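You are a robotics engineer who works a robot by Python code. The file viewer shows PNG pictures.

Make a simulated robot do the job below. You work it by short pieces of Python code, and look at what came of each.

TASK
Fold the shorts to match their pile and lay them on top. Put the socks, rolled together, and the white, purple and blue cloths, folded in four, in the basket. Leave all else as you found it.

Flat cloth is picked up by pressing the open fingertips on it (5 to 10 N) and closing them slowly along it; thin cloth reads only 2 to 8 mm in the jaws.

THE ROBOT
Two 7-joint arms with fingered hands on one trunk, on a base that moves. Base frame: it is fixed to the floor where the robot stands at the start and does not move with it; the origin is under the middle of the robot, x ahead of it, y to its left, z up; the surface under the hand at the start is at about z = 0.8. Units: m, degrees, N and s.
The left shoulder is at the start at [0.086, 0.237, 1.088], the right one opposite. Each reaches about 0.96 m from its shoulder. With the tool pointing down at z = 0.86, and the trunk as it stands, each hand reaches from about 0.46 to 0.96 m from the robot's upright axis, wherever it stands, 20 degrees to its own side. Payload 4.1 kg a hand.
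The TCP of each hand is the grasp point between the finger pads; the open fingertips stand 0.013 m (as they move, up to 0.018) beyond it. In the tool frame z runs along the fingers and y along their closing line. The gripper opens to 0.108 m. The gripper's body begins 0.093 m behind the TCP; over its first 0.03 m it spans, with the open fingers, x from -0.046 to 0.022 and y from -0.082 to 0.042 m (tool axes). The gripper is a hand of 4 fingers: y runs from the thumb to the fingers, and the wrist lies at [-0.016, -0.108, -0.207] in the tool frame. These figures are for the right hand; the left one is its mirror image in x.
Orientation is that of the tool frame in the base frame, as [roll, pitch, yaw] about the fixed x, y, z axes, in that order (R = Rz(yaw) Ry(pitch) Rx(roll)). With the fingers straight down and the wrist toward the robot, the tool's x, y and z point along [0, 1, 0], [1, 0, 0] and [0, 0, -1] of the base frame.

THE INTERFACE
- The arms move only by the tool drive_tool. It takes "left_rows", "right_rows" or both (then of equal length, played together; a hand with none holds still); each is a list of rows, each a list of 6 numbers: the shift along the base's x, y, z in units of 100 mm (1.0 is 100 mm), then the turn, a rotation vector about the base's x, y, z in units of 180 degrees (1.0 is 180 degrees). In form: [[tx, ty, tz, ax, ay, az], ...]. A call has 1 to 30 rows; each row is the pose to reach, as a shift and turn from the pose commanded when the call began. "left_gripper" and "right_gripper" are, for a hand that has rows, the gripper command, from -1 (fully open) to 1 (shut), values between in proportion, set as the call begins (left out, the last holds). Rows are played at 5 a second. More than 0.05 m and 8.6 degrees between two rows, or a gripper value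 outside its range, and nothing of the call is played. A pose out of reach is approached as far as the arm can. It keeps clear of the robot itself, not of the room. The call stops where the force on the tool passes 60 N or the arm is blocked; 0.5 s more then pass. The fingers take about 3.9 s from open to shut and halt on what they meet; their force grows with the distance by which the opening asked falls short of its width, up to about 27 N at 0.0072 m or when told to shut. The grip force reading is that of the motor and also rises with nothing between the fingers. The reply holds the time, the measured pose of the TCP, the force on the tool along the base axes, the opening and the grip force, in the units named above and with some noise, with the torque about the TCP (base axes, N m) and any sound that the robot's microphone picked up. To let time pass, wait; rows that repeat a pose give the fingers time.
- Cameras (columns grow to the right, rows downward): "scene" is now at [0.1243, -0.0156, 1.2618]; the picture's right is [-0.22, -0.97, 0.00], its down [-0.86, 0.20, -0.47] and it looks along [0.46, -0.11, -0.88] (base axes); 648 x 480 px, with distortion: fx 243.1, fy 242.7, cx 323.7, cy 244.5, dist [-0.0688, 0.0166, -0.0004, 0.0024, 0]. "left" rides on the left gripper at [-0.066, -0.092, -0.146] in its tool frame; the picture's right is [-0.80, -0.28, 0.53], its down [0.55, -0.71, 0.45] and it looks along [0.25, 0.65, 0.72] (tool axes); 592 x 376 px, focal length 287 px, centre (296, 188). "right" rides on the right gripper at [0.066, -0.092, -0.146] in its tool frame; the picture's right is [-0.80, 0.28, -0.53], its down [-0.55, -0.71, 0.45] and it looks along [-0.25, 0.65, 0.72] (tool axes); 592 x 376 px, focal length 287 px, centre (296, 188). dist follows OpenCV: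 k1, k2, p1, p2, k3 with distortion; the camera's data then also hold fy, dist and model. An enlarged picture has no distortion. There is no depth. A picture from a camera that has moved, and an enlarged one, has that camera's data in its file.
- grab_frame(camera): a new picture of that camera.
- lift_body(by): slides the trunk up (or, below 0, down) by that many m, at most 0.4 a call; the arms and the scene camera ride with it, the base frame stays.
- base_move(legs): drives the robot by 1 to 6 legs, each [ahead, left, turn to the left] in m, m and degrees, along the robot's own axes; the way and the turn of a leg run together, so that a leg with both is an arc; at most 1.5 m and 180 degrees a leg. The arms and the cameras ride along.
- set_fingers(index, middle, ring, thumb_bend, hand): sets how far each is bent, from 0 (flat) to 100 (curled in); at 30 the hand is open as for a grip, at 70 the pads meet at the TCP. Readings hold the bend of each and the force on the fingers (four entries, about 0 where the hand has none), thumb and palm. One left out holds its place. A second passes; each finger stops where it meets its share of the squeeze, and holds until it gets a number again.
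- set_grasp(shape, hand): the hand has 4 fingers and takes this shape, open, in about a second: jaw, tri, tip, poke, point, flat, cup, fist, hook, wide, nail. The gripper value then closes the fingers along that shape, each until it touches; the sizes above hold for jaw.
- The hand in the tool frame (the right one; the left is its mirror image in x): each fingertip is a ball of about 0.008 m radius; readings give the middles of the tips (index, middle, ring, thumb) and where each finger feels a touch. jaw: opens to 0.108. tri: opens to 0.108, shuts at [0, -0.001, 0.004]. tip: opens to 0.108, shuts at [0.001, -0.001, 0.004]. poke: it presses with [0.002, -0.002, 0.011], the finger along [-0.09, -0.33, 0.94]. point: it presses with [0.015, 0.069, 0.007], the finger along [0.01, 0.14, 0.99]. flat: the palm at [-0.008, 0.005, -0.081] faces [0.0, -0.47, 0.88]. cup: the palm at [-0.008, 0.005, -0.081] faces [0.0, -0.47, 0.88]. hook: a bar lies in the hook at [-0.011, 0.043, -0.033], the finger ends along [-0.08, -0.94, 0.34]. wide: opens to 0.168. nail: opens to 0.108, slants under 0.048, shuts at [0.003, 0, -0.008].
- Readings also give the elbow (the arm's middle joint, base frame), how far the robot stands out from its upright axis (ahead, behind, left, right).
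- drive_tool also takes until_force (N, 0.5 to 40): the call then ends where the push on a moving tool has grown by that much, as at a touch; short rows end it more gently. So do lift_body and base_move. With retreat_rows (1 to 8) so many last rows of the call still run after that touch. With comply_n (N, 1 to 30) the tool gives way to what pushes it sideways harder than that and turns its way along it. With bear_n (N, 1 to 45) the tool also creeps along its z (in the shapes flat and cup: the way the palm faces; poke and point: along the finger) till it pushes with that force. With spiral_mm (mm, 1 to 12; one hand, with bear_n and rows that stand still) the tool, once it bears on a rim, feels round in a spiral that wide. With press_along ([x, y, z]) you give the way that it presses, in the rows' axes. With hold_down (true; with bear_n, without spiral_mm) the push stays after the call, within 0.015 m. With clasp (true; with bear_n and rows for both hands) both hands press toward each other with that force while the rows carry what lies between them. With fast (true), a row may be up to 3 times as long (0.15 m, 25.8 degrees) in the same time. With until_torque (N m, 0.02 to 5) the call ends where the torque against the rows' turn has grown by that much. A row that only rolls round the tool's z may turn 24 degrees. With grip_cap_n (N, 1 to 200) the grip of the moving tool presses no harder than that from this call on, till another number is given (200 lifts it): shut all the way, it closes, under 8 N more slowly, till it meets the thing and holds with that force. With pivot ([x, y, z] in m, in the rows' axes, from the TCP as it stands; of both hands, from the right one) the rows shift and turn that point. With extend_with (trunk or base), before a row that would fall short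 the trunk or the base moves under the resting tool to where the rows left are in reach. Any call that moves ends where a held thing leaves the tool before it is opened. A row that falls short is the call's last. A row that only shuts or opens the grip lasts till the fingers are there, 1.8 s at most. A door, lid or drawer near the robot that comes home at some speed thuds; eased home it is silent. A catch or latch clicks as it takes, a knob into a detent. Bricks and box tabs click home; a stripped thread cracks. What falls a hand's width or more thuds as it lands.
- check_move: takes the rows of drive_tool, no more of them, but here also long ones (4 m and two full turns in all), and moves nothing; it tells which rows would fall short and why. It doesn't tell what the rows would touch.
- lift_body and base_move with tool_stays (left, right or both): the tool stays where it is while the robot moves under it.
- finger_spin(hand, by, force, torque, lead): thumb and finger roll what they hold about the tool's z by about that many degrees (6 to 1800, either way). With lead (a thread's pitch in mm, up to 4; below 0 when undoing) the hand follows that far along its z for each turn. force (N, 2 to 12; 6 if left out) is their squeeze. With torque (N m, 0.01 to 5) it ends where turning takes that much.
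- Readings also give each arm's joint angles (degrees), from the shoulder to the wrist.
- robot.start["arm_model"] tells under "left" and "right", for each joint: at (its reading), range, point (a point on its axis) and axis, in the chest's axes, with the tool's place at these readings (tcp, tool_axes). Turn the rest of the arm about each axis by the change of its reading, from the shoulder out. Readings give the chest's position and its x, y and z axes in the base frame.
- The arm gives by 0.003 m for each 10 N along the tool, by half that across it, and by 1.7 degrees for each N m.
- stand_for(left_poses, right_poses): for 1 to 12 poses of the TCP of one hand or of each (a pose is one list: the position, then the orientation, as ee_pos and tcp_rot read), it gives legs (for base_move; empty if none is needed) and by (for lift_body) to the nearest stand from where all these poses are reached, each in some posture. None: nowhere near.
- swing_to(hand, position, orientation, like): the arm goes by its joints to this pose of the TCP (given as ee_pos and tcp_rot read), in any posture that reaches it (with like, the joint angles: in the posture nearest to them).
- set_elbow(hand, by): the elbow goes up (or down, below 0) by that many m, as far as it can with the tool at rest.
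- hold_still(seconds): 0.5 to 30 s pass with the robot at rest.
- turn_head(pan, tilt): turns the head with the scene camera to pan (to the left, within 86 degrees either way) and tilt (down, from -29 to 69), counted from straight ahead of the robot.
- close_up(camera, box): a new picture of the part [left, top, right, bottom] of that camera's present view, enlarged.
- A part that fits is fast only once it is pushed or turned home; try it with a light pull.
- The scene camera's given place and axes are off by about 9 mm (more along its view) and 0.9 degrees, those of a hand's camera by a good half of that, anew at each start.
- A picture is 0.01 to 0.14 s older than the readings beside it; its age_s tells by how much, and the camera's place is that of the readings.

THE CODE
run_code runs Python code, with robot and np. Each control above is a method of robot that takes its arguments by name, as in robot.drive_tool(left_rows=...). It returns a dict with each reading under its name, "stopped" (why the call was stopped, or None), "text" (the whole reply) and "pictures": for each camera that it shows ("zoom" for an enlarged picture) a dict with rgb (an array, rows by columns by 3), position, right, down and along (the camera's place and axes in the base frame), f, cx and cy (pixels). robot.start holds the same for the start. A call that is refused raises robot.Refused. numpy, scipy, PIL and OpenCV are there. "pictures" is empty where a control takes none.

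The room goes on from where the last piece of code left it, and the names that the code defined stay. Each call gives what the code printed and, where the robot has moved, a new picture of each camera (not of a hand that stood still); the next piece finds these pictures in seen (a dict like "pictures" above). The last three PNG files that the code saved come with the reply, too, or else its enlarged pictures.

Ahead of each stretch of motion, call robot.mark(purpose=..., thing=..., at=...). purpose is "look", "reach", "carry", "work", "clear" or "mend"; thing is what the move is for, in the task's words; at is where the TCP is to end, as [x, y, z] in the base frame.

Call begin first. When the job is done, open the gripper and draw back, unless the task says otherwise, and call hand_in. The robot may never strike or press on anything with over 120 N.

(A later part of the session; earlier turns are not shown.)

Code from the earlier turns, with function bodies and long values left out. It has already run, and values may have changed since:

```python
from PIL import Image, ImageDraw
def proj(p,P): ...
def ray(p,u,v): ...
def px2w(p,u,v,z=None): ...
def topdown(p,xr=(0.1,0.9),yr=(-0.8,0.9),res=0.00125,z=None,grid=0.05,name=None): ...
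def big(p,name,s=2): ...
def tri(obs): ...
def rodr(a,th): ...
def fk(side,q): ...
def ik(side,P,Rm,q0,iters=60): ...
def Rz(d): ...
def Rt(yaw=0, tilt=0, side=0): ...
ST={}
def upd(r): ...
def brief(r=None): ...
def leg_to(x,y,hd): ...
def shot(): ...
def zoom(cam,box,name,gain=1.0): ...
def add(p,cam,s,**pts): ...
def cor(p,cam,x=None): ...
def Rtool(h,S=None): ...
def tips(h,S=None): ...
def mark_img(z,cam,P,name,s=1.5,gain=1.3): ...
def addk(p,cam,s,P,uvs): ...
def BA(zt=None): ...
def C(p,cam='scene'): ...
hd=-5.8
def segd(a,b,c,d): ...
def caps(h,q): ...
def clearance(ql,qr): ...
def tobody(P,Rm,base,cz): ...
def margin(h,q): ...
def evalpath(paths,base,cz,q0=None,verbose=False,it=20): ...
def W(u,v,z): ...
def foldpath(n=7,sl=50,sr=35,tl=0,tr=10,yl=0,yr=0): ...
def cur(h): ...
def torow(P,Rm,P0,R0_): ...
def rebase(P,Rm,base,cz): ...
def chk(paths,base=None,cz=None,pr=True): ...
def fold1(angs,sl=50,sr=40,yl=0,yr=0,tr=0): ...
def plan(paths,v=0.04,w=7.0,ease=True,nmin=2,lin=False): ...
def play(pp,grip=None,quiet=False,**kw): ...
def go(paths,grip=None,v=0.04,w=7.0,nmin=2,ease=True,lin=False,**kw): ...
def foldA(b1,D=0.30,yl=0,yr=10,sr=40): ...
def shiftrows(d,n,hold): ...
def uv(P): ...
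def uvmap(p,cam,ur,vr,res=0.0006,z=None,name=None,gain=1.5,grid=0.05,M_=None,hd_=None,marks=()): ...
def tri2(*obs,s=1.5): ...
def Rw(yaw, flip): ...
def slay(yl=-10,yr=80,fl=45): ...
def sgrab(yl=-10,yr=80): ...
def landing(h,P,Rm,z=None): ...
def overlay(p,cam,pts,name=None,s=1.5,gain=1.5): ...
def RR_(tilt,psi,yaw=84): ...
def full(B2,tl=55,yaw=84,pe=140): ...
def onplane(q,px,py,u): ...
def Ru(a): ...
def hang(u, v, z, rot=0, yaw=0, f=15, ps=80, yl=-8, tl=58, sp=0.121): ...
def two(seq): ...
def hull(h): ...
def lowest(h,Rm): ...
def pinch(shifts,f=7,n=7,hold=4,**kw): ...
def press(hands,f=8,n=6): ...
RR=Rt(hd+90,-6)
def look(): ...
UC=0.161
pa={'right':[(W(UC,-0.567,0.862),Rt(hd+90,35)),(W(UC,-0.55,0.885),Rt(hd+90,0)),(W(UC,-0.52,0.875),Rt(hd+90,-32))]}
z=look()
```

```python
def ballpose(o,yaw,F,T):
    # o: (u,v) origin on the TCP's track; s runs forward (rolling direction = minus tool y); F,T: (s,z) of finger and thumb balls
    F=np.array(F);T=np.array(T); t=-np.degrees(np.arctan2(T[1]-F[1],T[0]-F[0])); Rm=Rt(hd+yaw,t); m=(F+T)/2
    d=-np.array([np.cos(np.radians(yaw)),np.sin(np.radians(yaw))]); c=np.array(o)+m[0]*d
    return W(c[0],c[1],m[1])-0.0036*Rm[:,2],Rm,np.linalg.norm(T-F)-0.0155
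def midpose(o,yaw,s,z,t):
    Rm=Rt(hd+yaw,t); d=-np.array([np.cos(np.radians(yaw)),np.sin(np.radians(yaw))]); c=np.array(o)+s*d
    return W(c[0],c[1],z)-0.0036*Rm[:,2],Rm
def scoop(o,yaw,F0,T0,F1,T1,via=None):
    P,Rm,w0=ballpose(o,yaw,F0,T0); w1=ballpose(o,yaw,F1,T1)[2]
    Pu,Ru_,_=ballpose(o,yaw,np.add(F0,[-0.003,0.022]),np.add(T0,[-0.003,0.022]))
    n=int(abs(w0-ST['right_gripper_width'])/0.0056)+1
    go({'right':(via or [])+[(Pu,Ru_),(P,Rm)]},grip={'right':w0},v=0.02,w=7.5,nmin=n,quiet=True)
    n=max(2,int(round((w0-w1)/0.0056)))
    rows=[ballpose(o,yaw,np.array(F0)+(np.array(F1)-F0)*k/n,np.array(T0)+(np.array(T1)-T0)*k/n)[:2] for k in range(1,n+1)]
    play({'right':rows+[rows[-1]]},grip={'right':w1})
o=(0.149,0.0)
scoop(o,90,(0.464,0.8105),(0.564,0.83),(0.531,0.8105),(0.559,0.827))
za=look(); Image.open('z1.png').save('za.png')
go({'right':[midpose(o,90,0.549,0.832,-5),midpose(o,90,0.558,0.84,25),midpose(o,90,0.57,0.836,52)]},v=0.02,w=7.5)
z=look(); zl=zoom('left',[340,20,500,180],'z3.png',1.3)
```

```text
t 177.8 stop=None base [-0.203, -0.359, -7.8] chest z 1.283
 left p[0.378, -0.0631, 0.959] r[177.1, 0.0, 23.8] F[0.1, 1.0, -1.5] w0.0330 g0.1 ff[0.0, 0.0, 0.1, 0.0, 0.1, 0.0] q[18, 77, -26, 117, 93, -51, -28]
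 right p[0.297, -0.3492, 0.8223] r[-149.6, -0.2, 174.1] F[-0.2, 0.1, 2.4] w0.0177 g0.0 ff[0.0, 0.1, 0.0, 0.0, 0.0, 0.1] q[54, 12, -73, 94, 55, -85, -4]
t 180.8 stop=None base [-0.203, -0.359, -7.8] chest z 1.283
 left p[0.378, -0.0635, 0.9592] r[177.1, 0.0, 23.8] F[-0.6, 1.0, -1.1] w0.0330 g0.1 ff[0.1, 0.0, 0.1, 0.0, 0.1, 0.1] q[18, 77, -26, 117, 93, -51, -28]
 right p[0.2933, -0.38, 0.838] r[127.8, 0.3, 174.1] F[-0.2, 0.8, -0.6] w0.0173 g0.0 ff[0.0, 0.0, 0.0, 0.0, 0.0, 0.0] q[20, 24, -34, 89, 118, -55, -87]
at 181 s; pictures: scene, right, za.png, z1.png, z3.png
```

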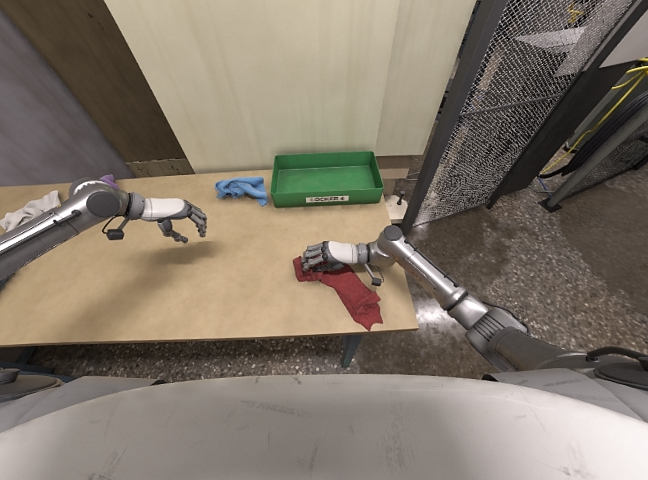

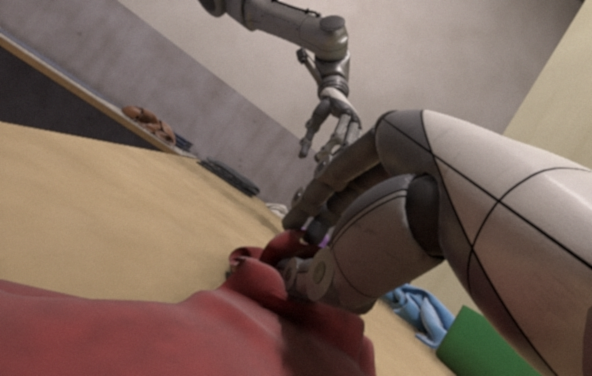

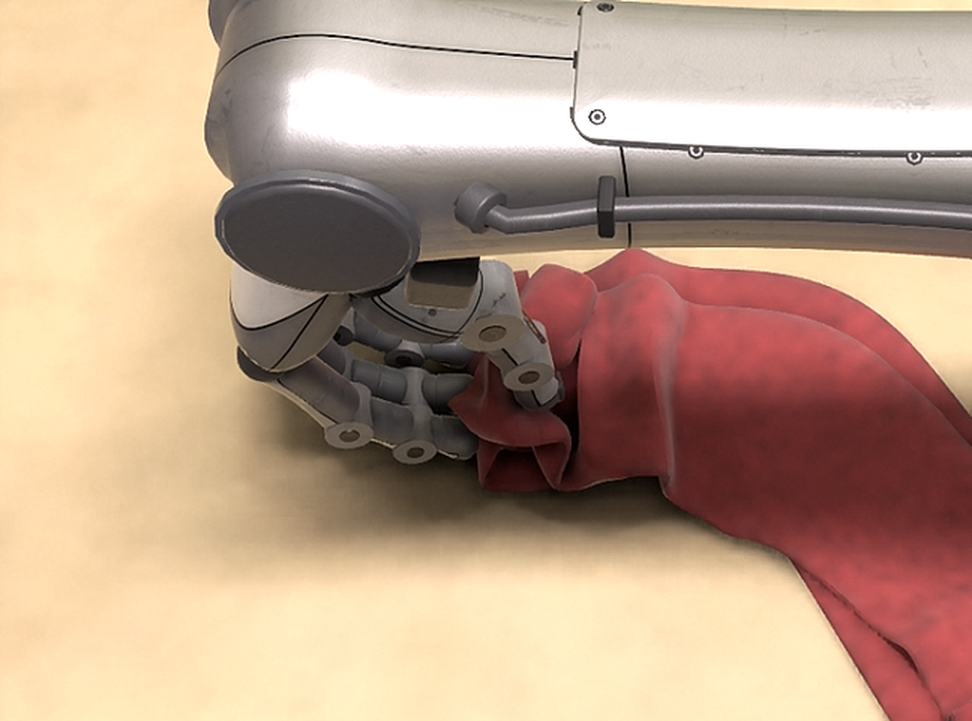

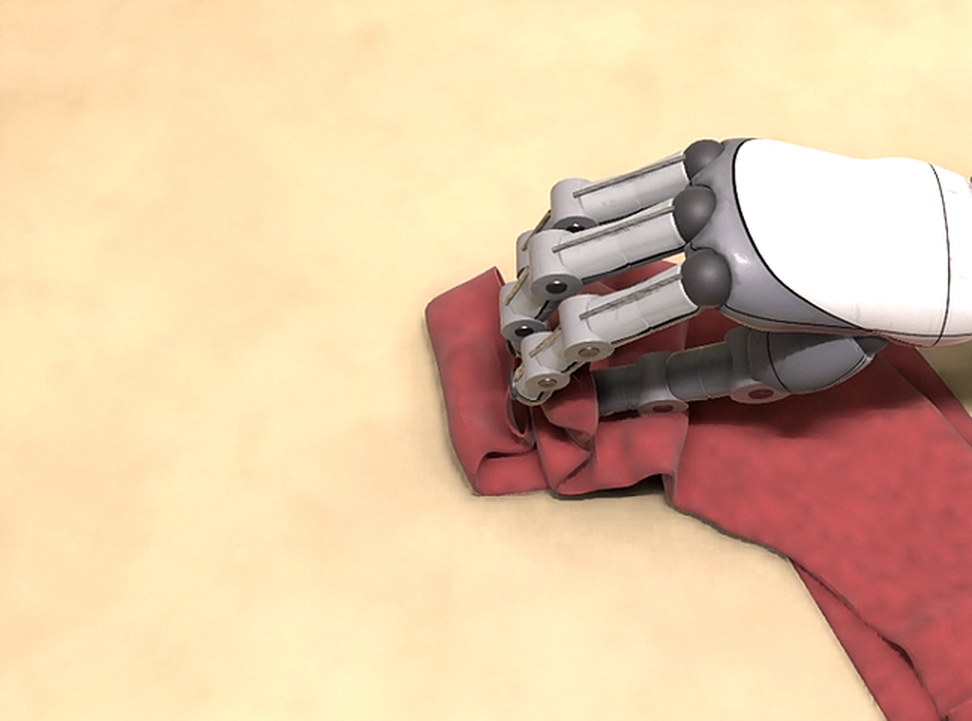

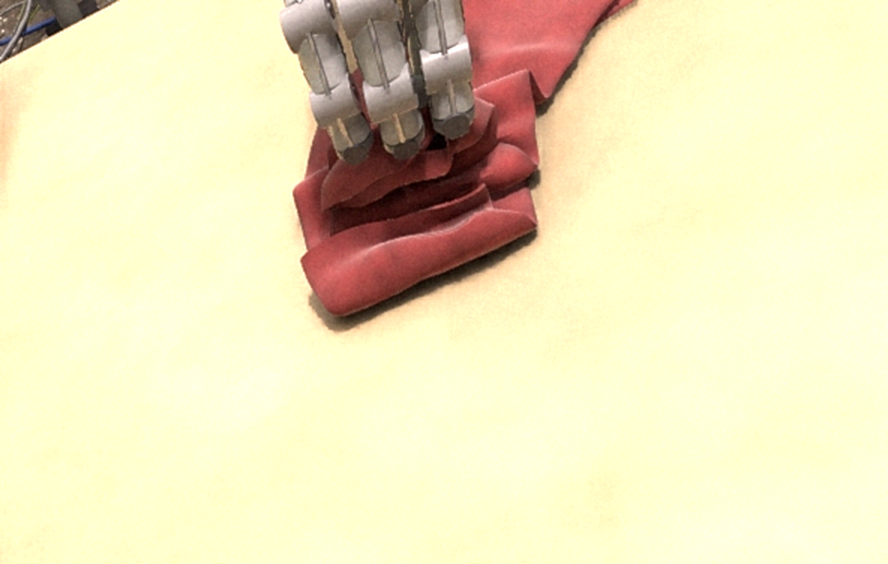

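```python
robot.mark(purpose='mend',thing='socks',at=W(0.149,-0.52,0.82).round(3).tolist())
F0=(0.488,0.8105);T0=(0.584,0.827)
# open while turning back; the thumb stays in front of the wad
rows=[]
n=13
for k in range(1,n+1):
    a=k/n; t=52+(-9.7-52)*min(1,a*1.0); L=0.033+(0.0974-0.033)*min(1,k/11.5)
    T=np.array([0.581+0.003*a,0.823+0.004*a]); F=T+L*np.array([-np.cos(np.radians(t)),np.sin(np.radians(t))])
    rows.append(ballpose(o,90,F,T)[:2])
play({'right':rows+[rows[-1]]},grip={'right':0.082})
z=look(); Image.open('z1.png').save('za.png')
def closeto(o,yaw,F0,T0,F1,T1,hold=3,**kw):
    w0=ballpose(o,yaw,F0,T0)[2]; w1=ballpose(o,yaw,F1,T1)[2]; n=max(2,int(round((w0-w1)/0.0056)))
    rows=[ballpose(o,yaw,np.array(F0)+(np.array(F1)-F0)*k/n,np.array(T0)+(np.array(T1)-T0)*k/n)[:2] for k in range(1,n+1)]
    return play({'right':rows+[rows[-1]]*hold},grip={'right':0.0},**kw)
closeto(o,90,F0,T0,(0.508,0.8105),(0.528,0.8235))
z=look(); zl=zoom('left',[340,20,500,180],'z3.png',1.3)
```

```text
t 183.8 stop=None base [-0.203, -0.359, -7.8] chest z 1.284
 left p[0.3779, -0.0633, 0.9592] r[177.1, 0.0, 23.8] F[-1.0, 1.5, -1.2] w0.0330 g0.0 ff[0.0, 0.1, 0.0, 0.1, 0.0, 0.0] q[18, 77, -26, 117, 93, -51, -28]
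 right p[0.2966, -0.3413, 0.8226] r[-169.8, 0.1, 174.0] F[-0.6, 1.2, 0.2] w0.0823 g0.1 ff[0.1, 0.0, 0.0, 0.1, 0.0, 0.0] q[48, 21, -70, 102, 55, -67, -9]
t 188.2 stop=None base [-0.203, -0.359, -7.8] chest z 1.284
 left p[0.3778, -0.0636, 0.9593] r[177.1, 0.0, 23.8] F[-0.6, 0.9, 0.2] w0.0330 g0.1 ff[0.1, 0.1, 0.1, 0.0, 0.1, 0.0] q[18, 77, -26, 117, 93, -51, -28]
 right p[0.2992, -0.3233, 0.8196] r[-147.4, -0.3, 174.1] F[2.4, 0.3, 2.4] w0.0000 g26.9 ff[0.1, 0.1, 0.0, 0.1, 0.0, 0.0] q[58, 8, -77, 88, 58, -83, -3]
at 188 s; pictures: scene, right, za.png, z1.png, z3.png
```

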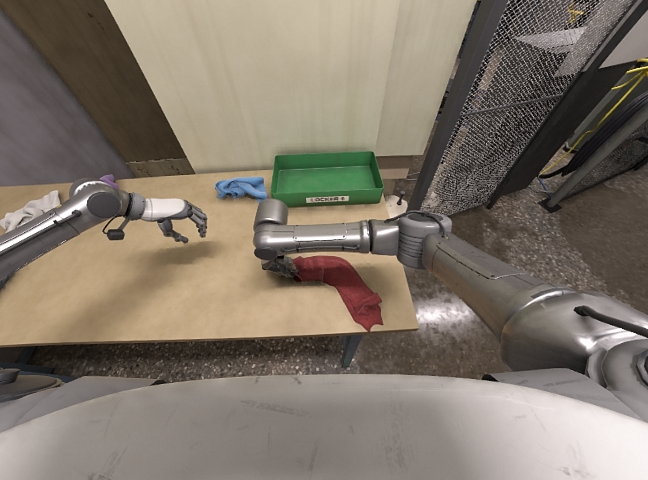

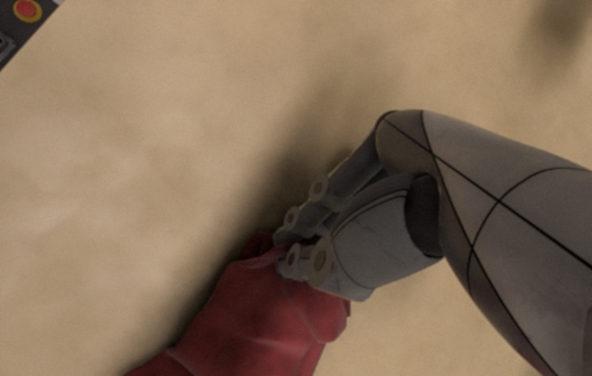

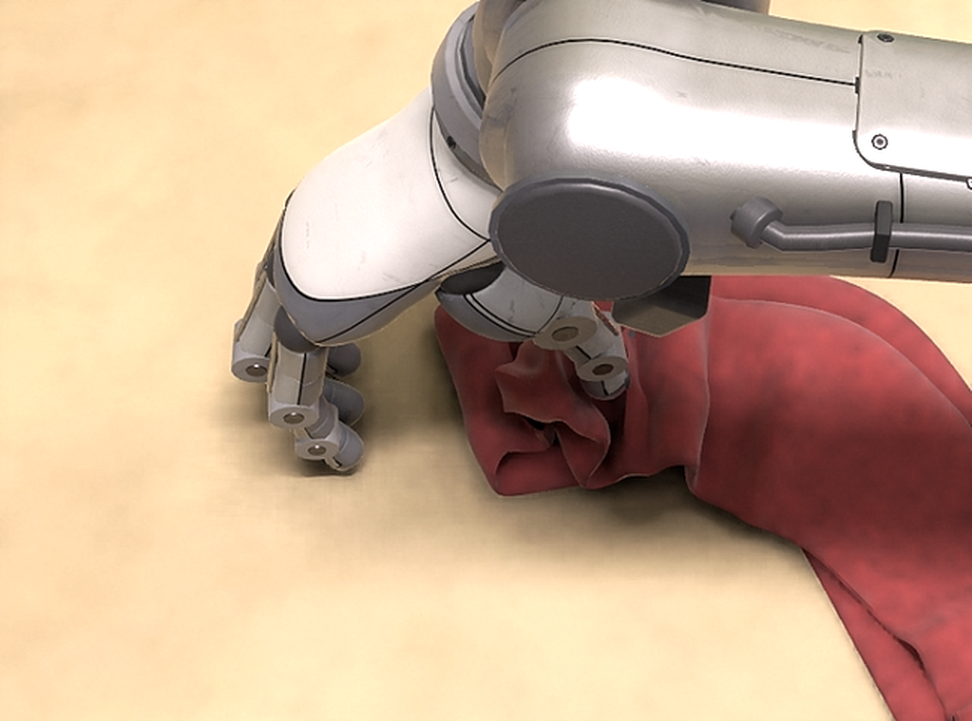

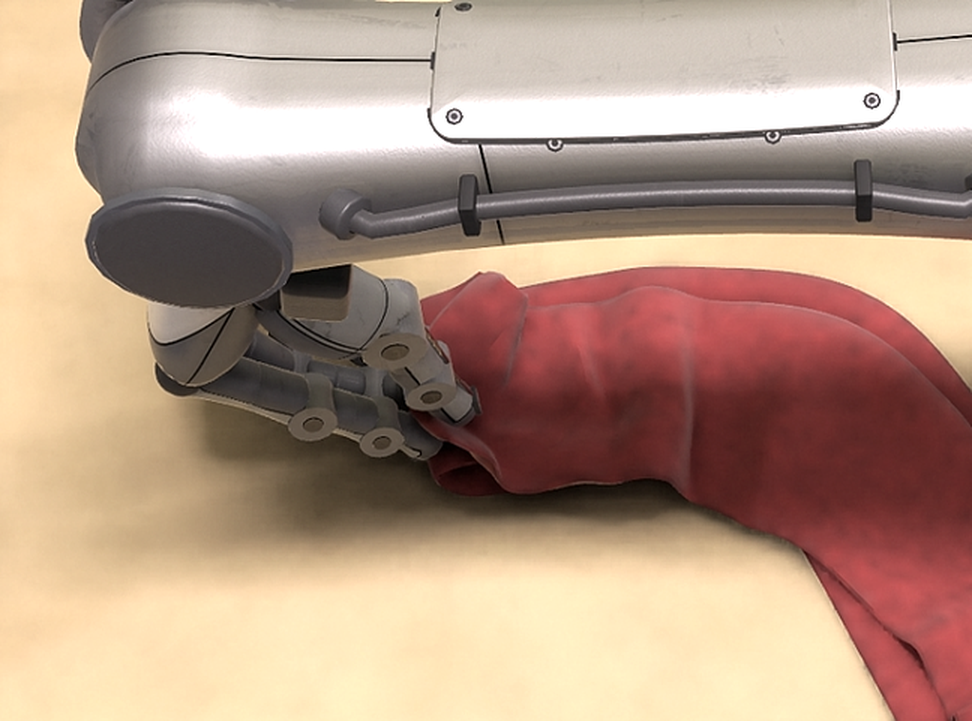

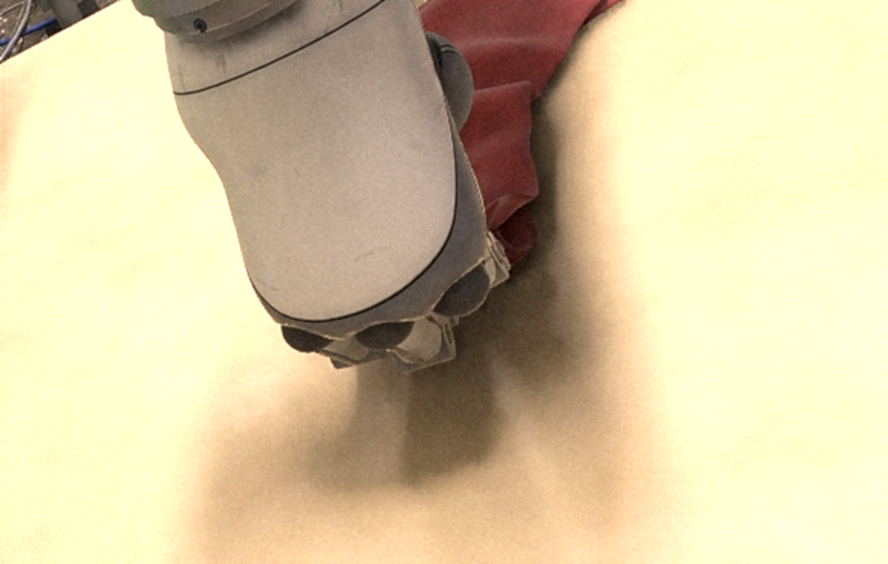

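```python
go({'right':[midpose(o,90,0.505,0.835,-20),midpose(o,90,0.50,0.86,10)]},v=0.02,w=7)
z=look(); zl=zoom('left',[340,20,500,180],'z3.png',1.3); zoom('right',[130,130,400,376],'z2.png',1.9);
```

```text
t 190.3 stop=None base [-0.203, -0.359, -7.8] chest z 1.284
 left p[0.3778, -0.0635, 0.9592] r[177.1, 0.0, 23.8] F[-0.6, 0.6, 0.0] w0.0330 g0.1 ff[0.1, 0.1, 0.1, 0.0, 0.0, 0.0] q[18, 77, -26, 117, 93, -51, -28]
 right p[0.3009, -0.3075, 0.8633] r[170.3, 0.5, 174.2] F[0.6, -0.7, 1.0] w0.0000 g27.0 ff[0.1, 0.1, 0.0, 0.1, 0.0, 0.0] q[42, 23, -62, 106, 60, -54, -17]
at 191 s; pictures: scene, right, z1.png, z3.png, z2.png
```

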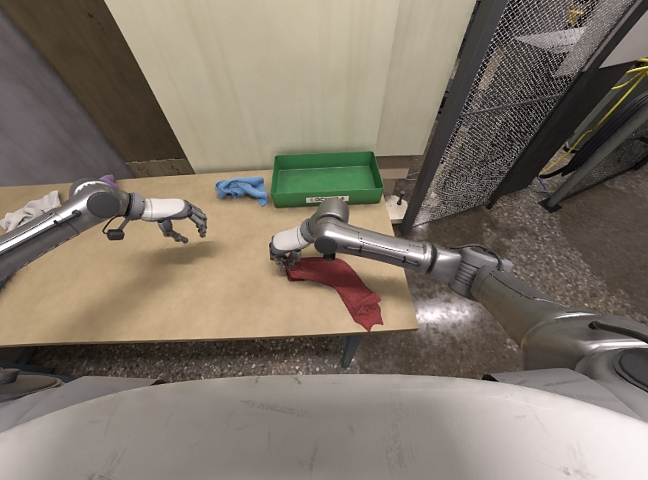

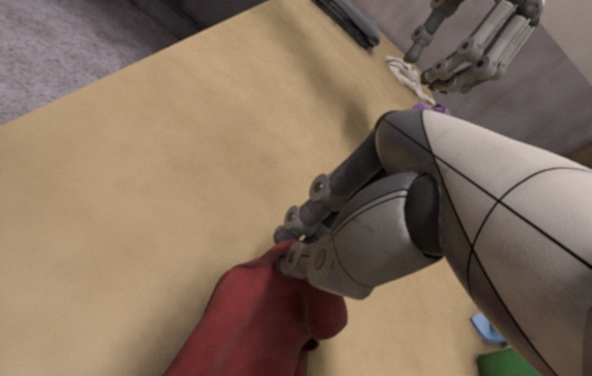

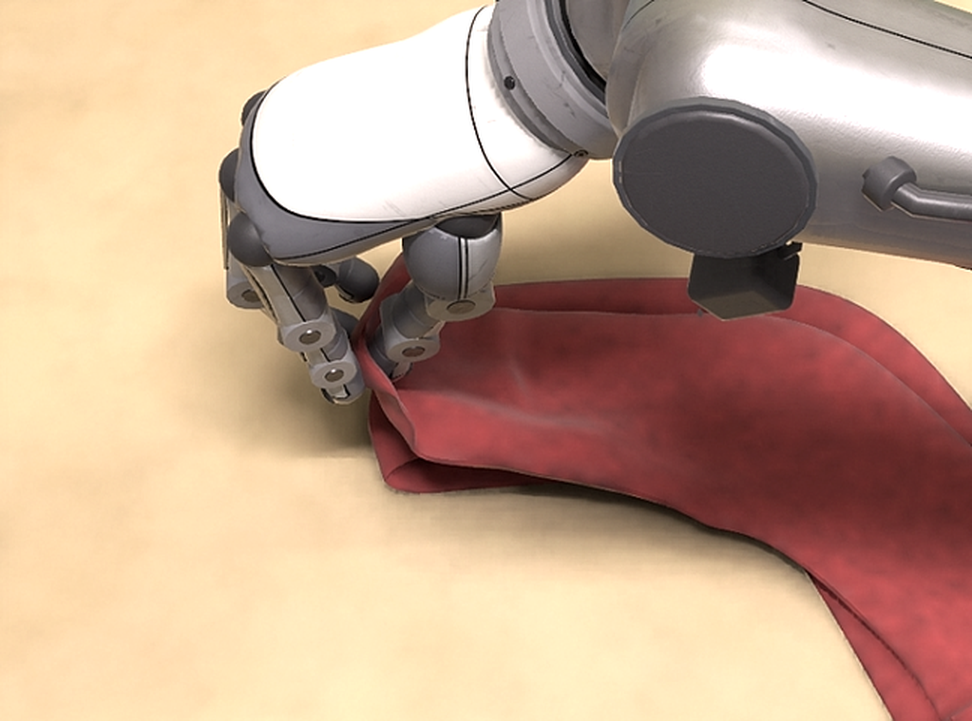

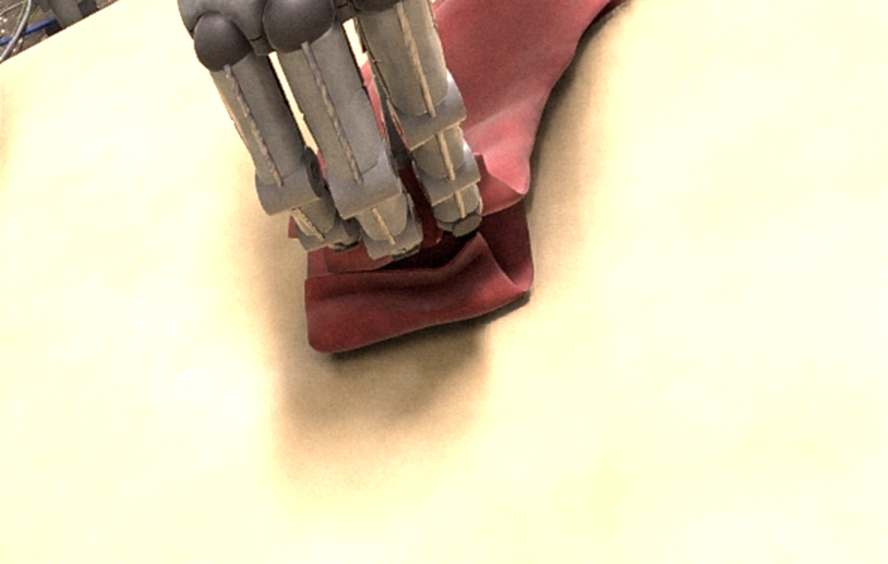

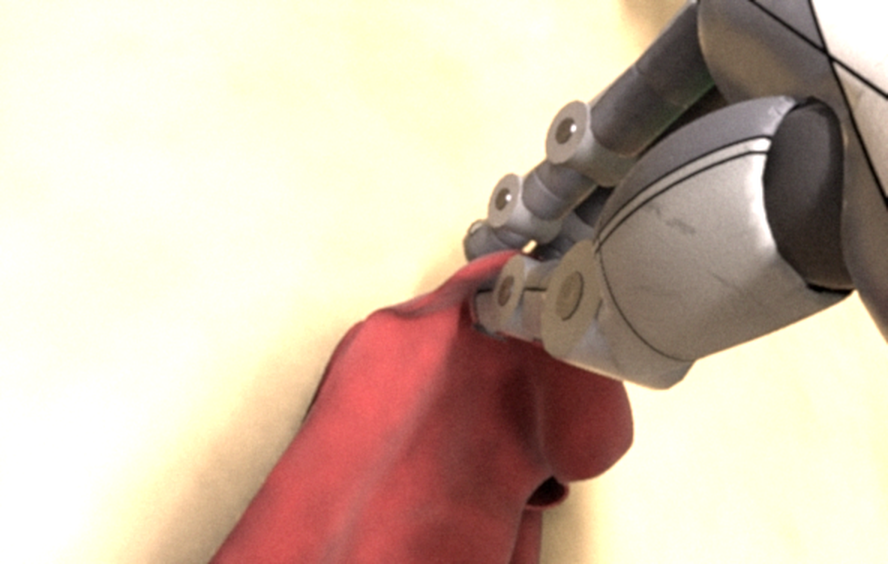

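```python
robot.mark(purpose='work',thing='socks',at=W(0.149,-0.56,0.835).round(3).tolist())
go({'right':[midpose(o,90,0.53,0.858,32),midpose(o,90,0.56,0.843,50),midpose(o,90,0.568,0.831,52)]},v=0.016,w=7,quiet=True)
z=look(); Image.open('z1.png').save('za.png')
go({'right':[midpose(o,90,0.572,0.835,50)]},grip={'right':0.018},nmin=3,ease=False,quiet=True)
go({'right':[midpose(o,90,0.595,0.846,42),midpose(o,90,0.575,0.878,15),midpose(o,90,0.525,0.875,-14)]},grip={'right':0.058},v=0.02,w=7.5)
z=look(); zl=zoom('left',[340,20,500,180],'z3.png',1.3)
uvmap(z,'scene',(0.0,0.26),(-0.75,-0.42),res=0.0004,name='m1.png',gain=1.2,z=0.815,grid=0.02);
```

```text
t 197.4 stop=None base [-0.203, -0.359, -7.8] chest z 1.283
 left p[0.3779, -0.0637, 0.9593] r[177.1, 0.0, 23.8] F[1.2, 0.6, -1.0] w0.0330 g0.0 ff[0.0, 0.0, 0.0, 0.0, 0.1, 0.0] q[18, 77, -26, 117, 93, -51, -28]
 right p[0.2986, -0.3312, 0.8781] r[-166.0, -0.3, 174.5] F[0.3, 0.0, 0.6] w0.0558 g0.0 ff[0.1, 0.0, 0.0, 0.1, 0.0, 0.1] q[57, 21, -71, 105, 61, -71, -2]
at 197 s; pictures: scene, right, z1.png, z3.png, m1.png
```

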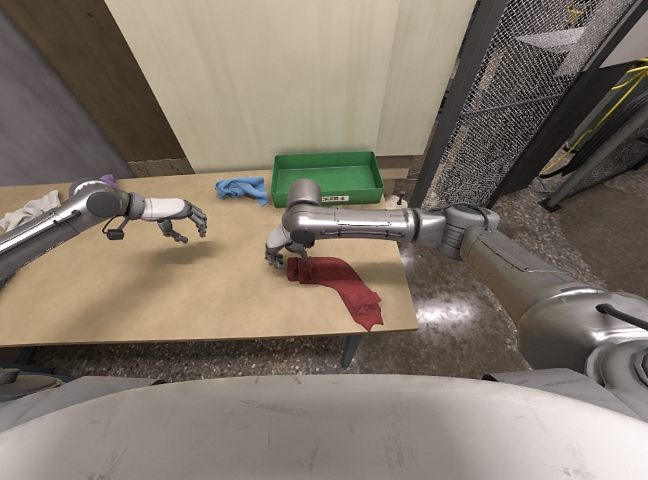

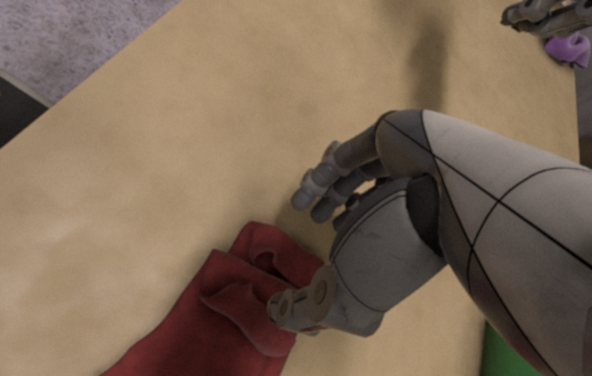

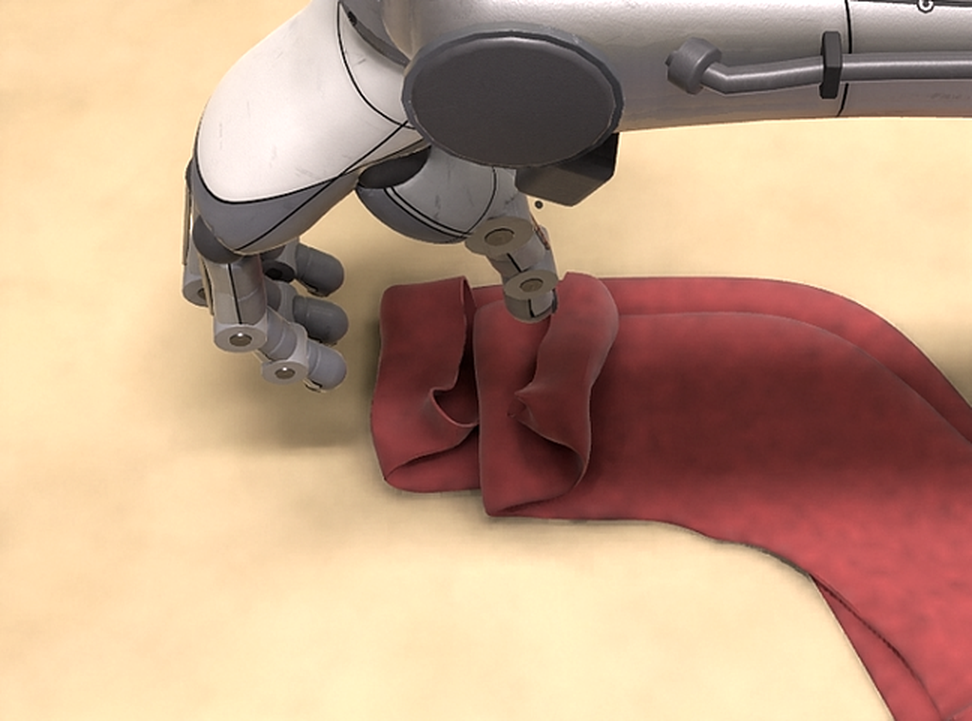

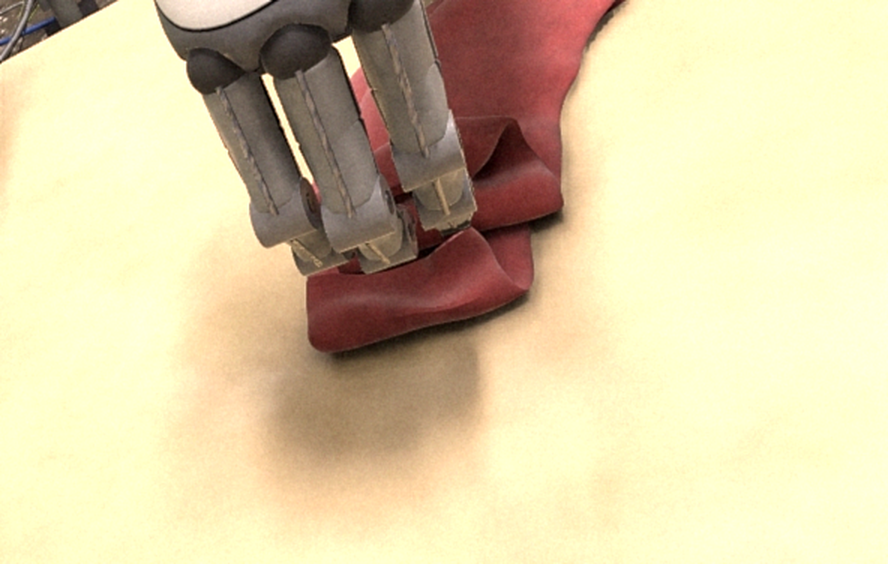

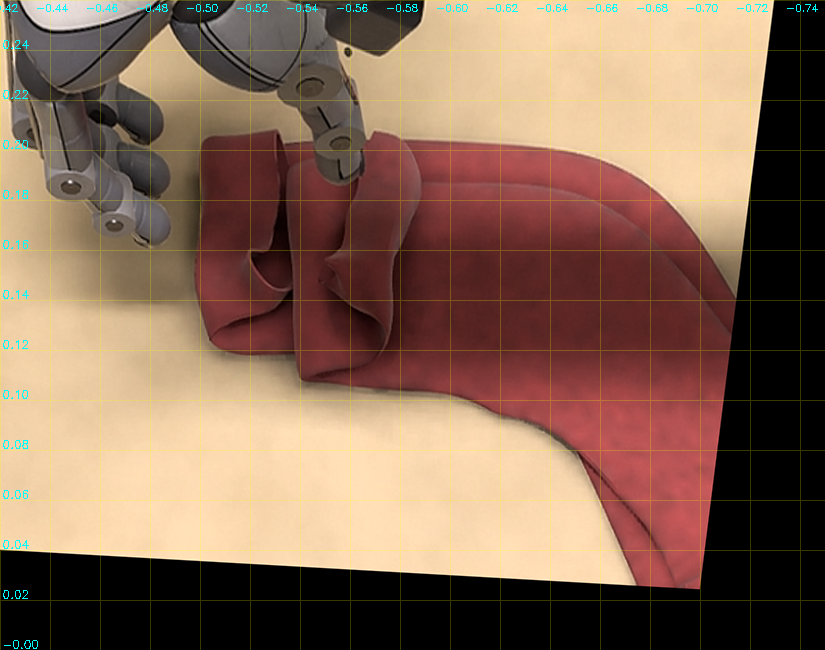

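```python
o=(0.151,0.0)
P,Rm,w0=ballpose(o,90,(0.487,0.813),(0.566,0.825))
go({'right':[(P+[0,0,0.02],Rm),(P,Rm)]},grip={'right':w0},v=0.018,quiet=True)
press(['right'],f=7)
pinch({'right':-0.027},f=7,n=11,hold=4)
print(uv(ST['right_ee_pos']))
z=look(); Image.open('z1.png').save('za.png')
go({'right':[midpose(o,90,0.552,0.84,5),midpose(o,90,0.562,0.856,28)]},v=0.018,w=7)
z=look(); zl=zoom('left',[340,20,500,180],'z3.png',1.3)
```

```text
press 0 right [0.8, -0.1, 8.8] [0.8079 0.8089 0.8123 0.8205]
t 203.8 stop=None base [-0.203, -0.359, -7.8] chest z 1.283
 left p[0.3777, -0.0638, 0.9595] r[177.1, 0.0, 23.8] F[1.0, 0.1, -2.5] w0.0330 g0.1 ff[0.1, 0.0, 0.0, 0.1, 0.1, 0.1] q[18, 77, -26, 117, 93, -51, -28]
 right p[0.2973, -0.361, 0.8176] r[-171.1, 0.2, 174.2] F[0.9, 0.8, 6.5] w0.0000 g26.8 ff[0.1, 0.0, 0.0, 0.0, 0.0, 0.0] q[49, 25, -72, 103, 58, -62, -10]
[ 0.1511 -0.5542  0.8176]
t 206.4 stop=None base [-0.203, -0.359, -7.8] chest z 1.283
 left p[0.3777, -0.0636, 0.9594] r[177.1, 0.0, 23.8] F[0.6, 1.1, -2.2] w0.0330 g0.1 ff[0.1, 0.0, 0.1, 0.0, 0.0, 0.0] q[18, 77, -26, 117, 93, -51, -28]
 right p[0.2959, -0.3704, 0.8576] r[151.8, 0.1, 174.4] F[0.0, 2.0, -0.3] w0.0000 g27.1 ff[0.0, 0.1, 0.0, 0.0, 0.0, 0.0] q[36, 36, -58, 107, 90, -37, -46]
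at 207 s; pictures: scene, right, za.png, z1.png, z3.png
```

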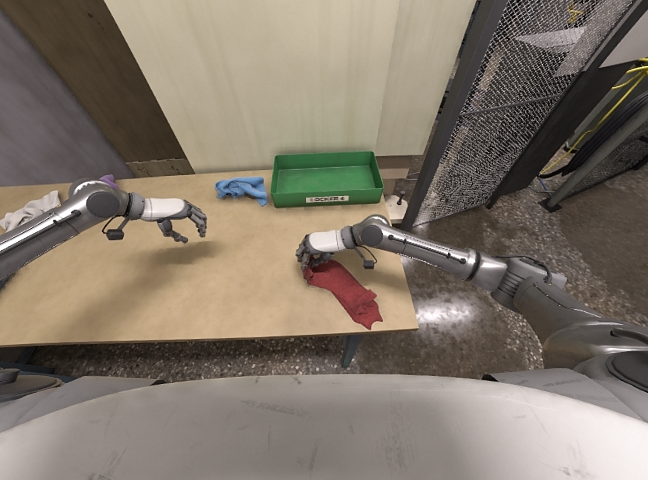

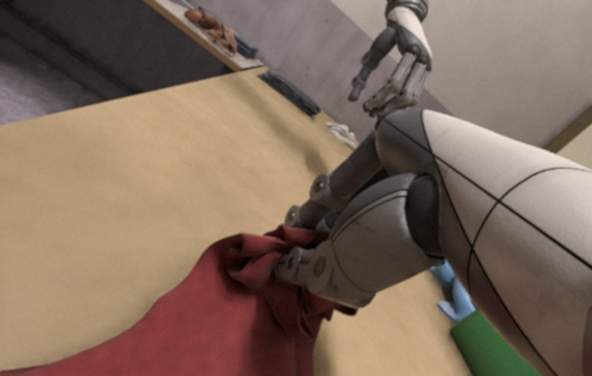

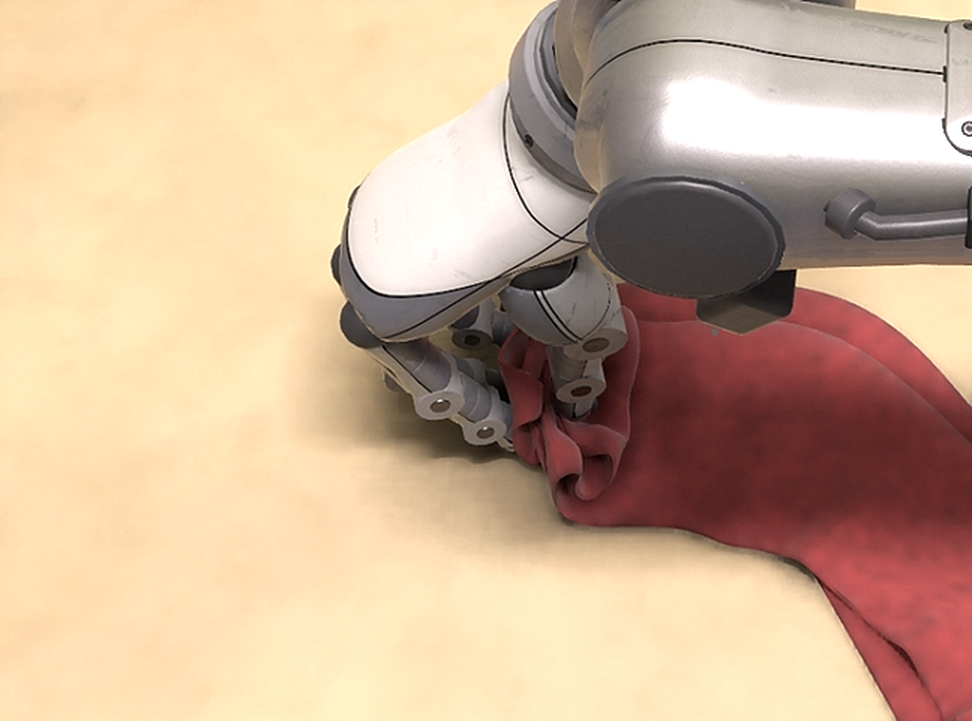

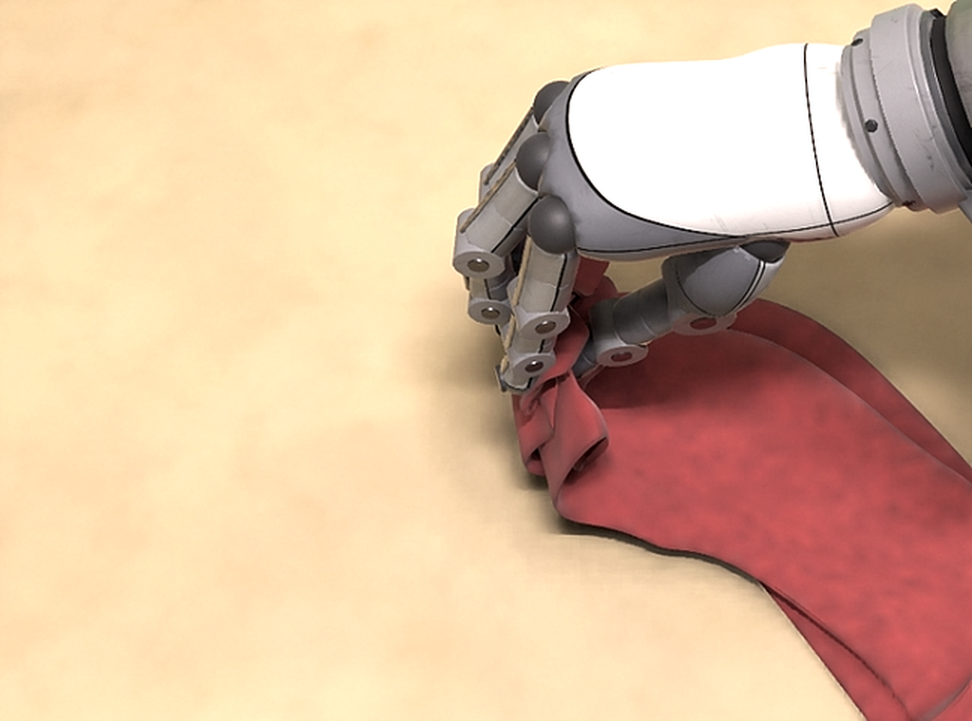

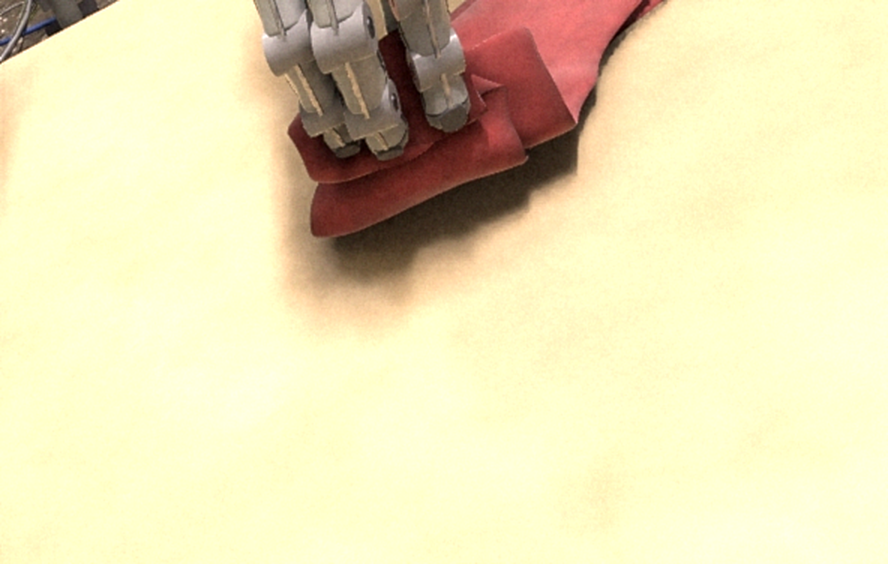

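```python
YW=38; o2=(0.305,-0.512)
pa={'right':[(W(0.215,-0.55,0.853),Rt(hd+62,15)),midpose(o2,YW,0.0,0.845,5)]}
pp=plan(pa,v=0.022,w=7)
if 'every' in chk(pp): play(pp)
def look():
    return zoom('scene',[255,200,405,335],'z1.png',1.3)
z=look(); uvmap(z,'scene',(-0.02,0.38),(-0.85,-0.42),res=0.0005,name='m1.png',gain=1.2,z=0.81,grid=0.05); zl=zoom('left',[230,0,530,190],'z3.png',1.3)
```

```text
every row is in reach
t 209.3 stop=None base [-0.203, -0.359, -7.8] chest z 1.283
 left p[0.3778, -0.0634, 0.9593] r[177.1, 0.0, 23.8] F[0.7, 0.8, -1.8] w0.0330 g0.1 ff[0.0, 0.0, 0.0, 0.0, 0.1, 0.0] q[18, 77, -26, 117, 93, -51, -28]
 right p[0.4544, -0.3339, 0.848] r[174.9, 0.0, 122.1] F[0.1, 1.2, 0.9] w0.0000 g27.3 ff[0.1, 0.0, 0.0, 0.1, 0.0, 0.0] q[40, 8, -53, 84, 19, -60, 27]
at 210 s; pictures: scene, right, z1.png, m1.png, z3.png
```

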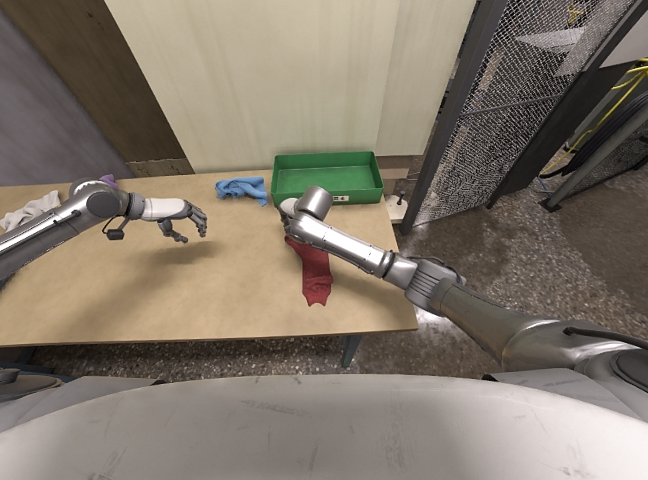

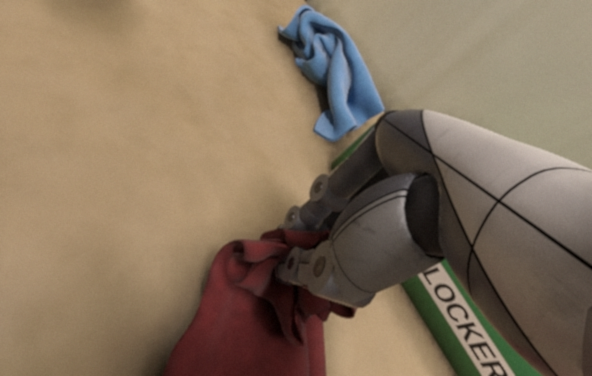

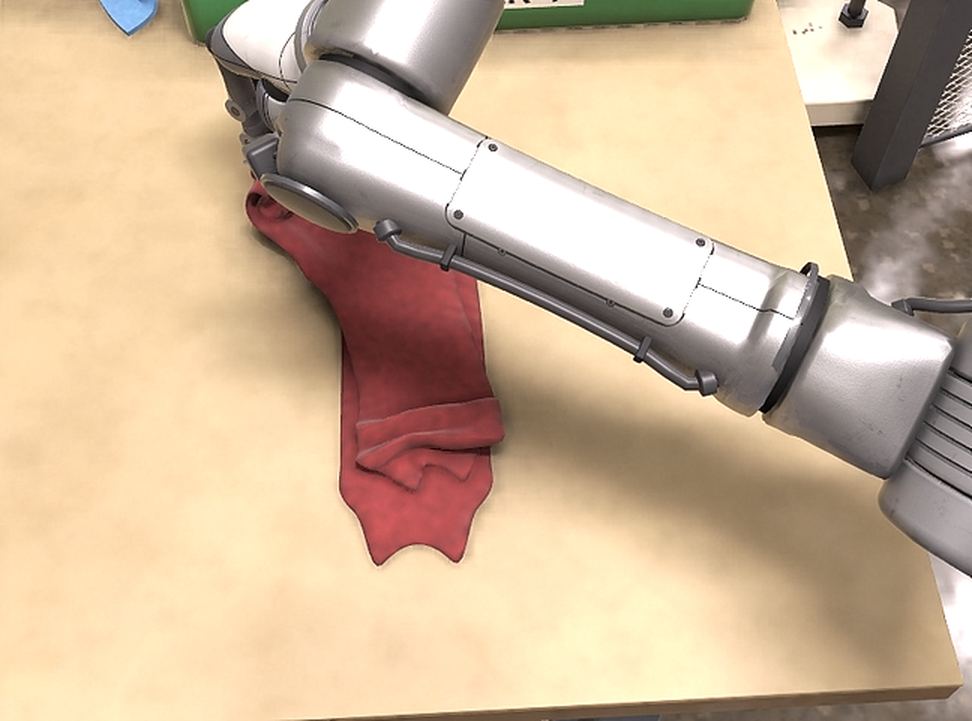

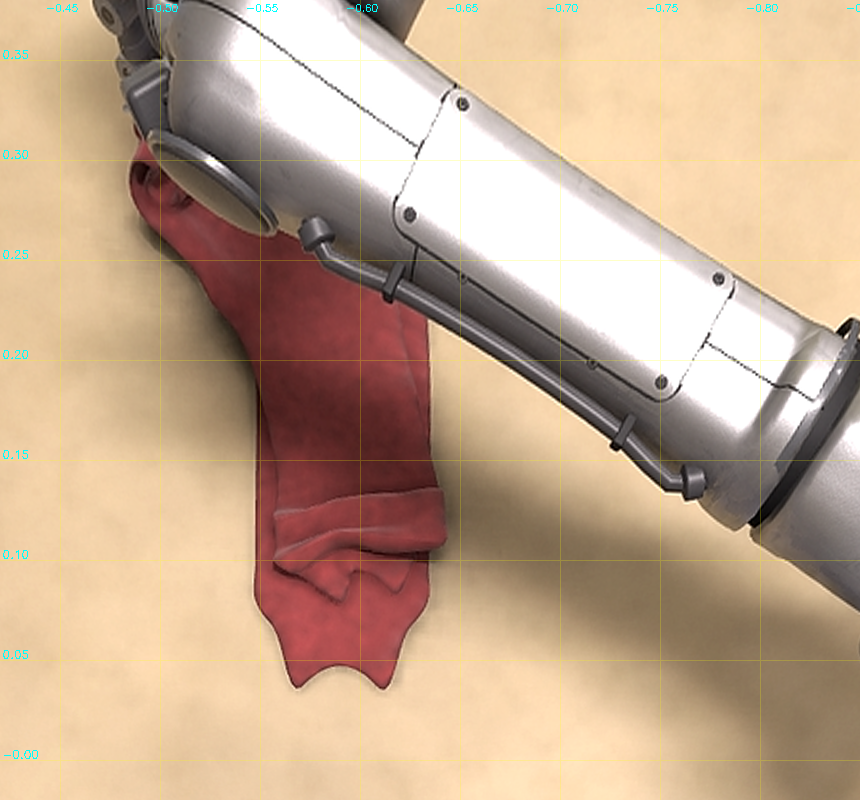

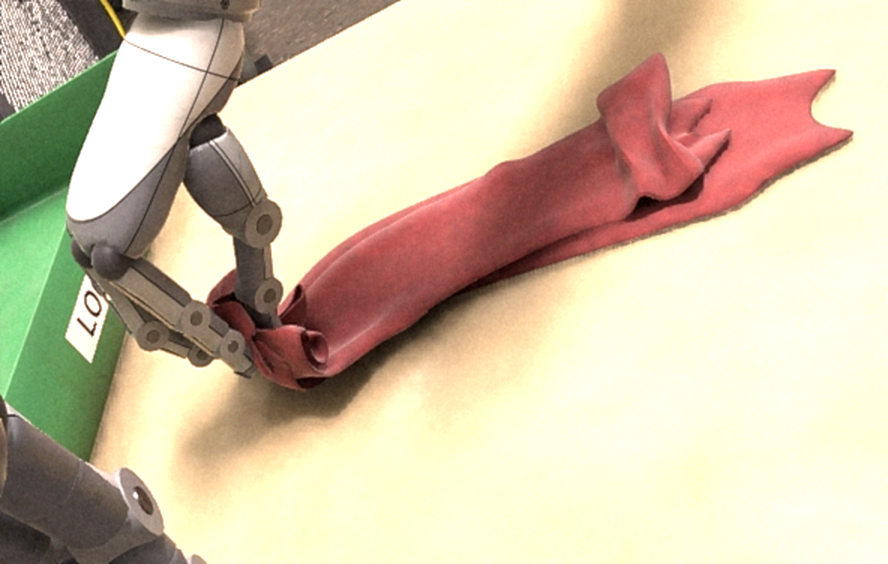

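```python
RL=Rt(hd-62,0)
pa={'left':[(W(0.13,-0.5,0.89),RL),(W(0.142,-0.59,0.85),RL),(W(0.14,-0.596,0.824),RL)]}
pb={'left':[(W(0.10,-0.596,0.821),RL),(W(0.04,-0.595,0.8185),RL),(W(0.02,-0.58,0.84),RL),(W(0.10,-0.36,0.93),Rt(hd-75,10))]}
t=chk({'left':pa['left']+pb['left']})
q=evalpath({'left':pa['left']+pb['left'],'right':[cur('right')]*7},ST['robot x, y, heading'],1.283); print(q)
if 'every' in t:
    robot.mark(purpose='mend',thing='socks',at=W(0.04,-0.595,0.82).round(3).tolist())
    go(pa,grip={'left':0.006},v=0.035,quiet=True)
    go({'left':pb['left'][:2]},v=0.014)
    go({'left':pb['left'][2:]},v=0.04,quiet=True)
    z=look(); uvmap(z,'scene',(-0.02,0.38),(-0.85,-0.42),res=0.0005,name='m1.png',gain=1.2,z=0.81,grid=0.05)
```

```text
left hand would fall short: row 2, 3 (row 2: the arm would meet the other arm; short by 0.014 m and 0.0 degrees; another posture of the arm reaches the last pose; with extend_with the robot looks for a place from which the rows are in reach)
(np.float64(0.0), np.float64(-0.013), 9)
at 210 s; pictures: scene
```

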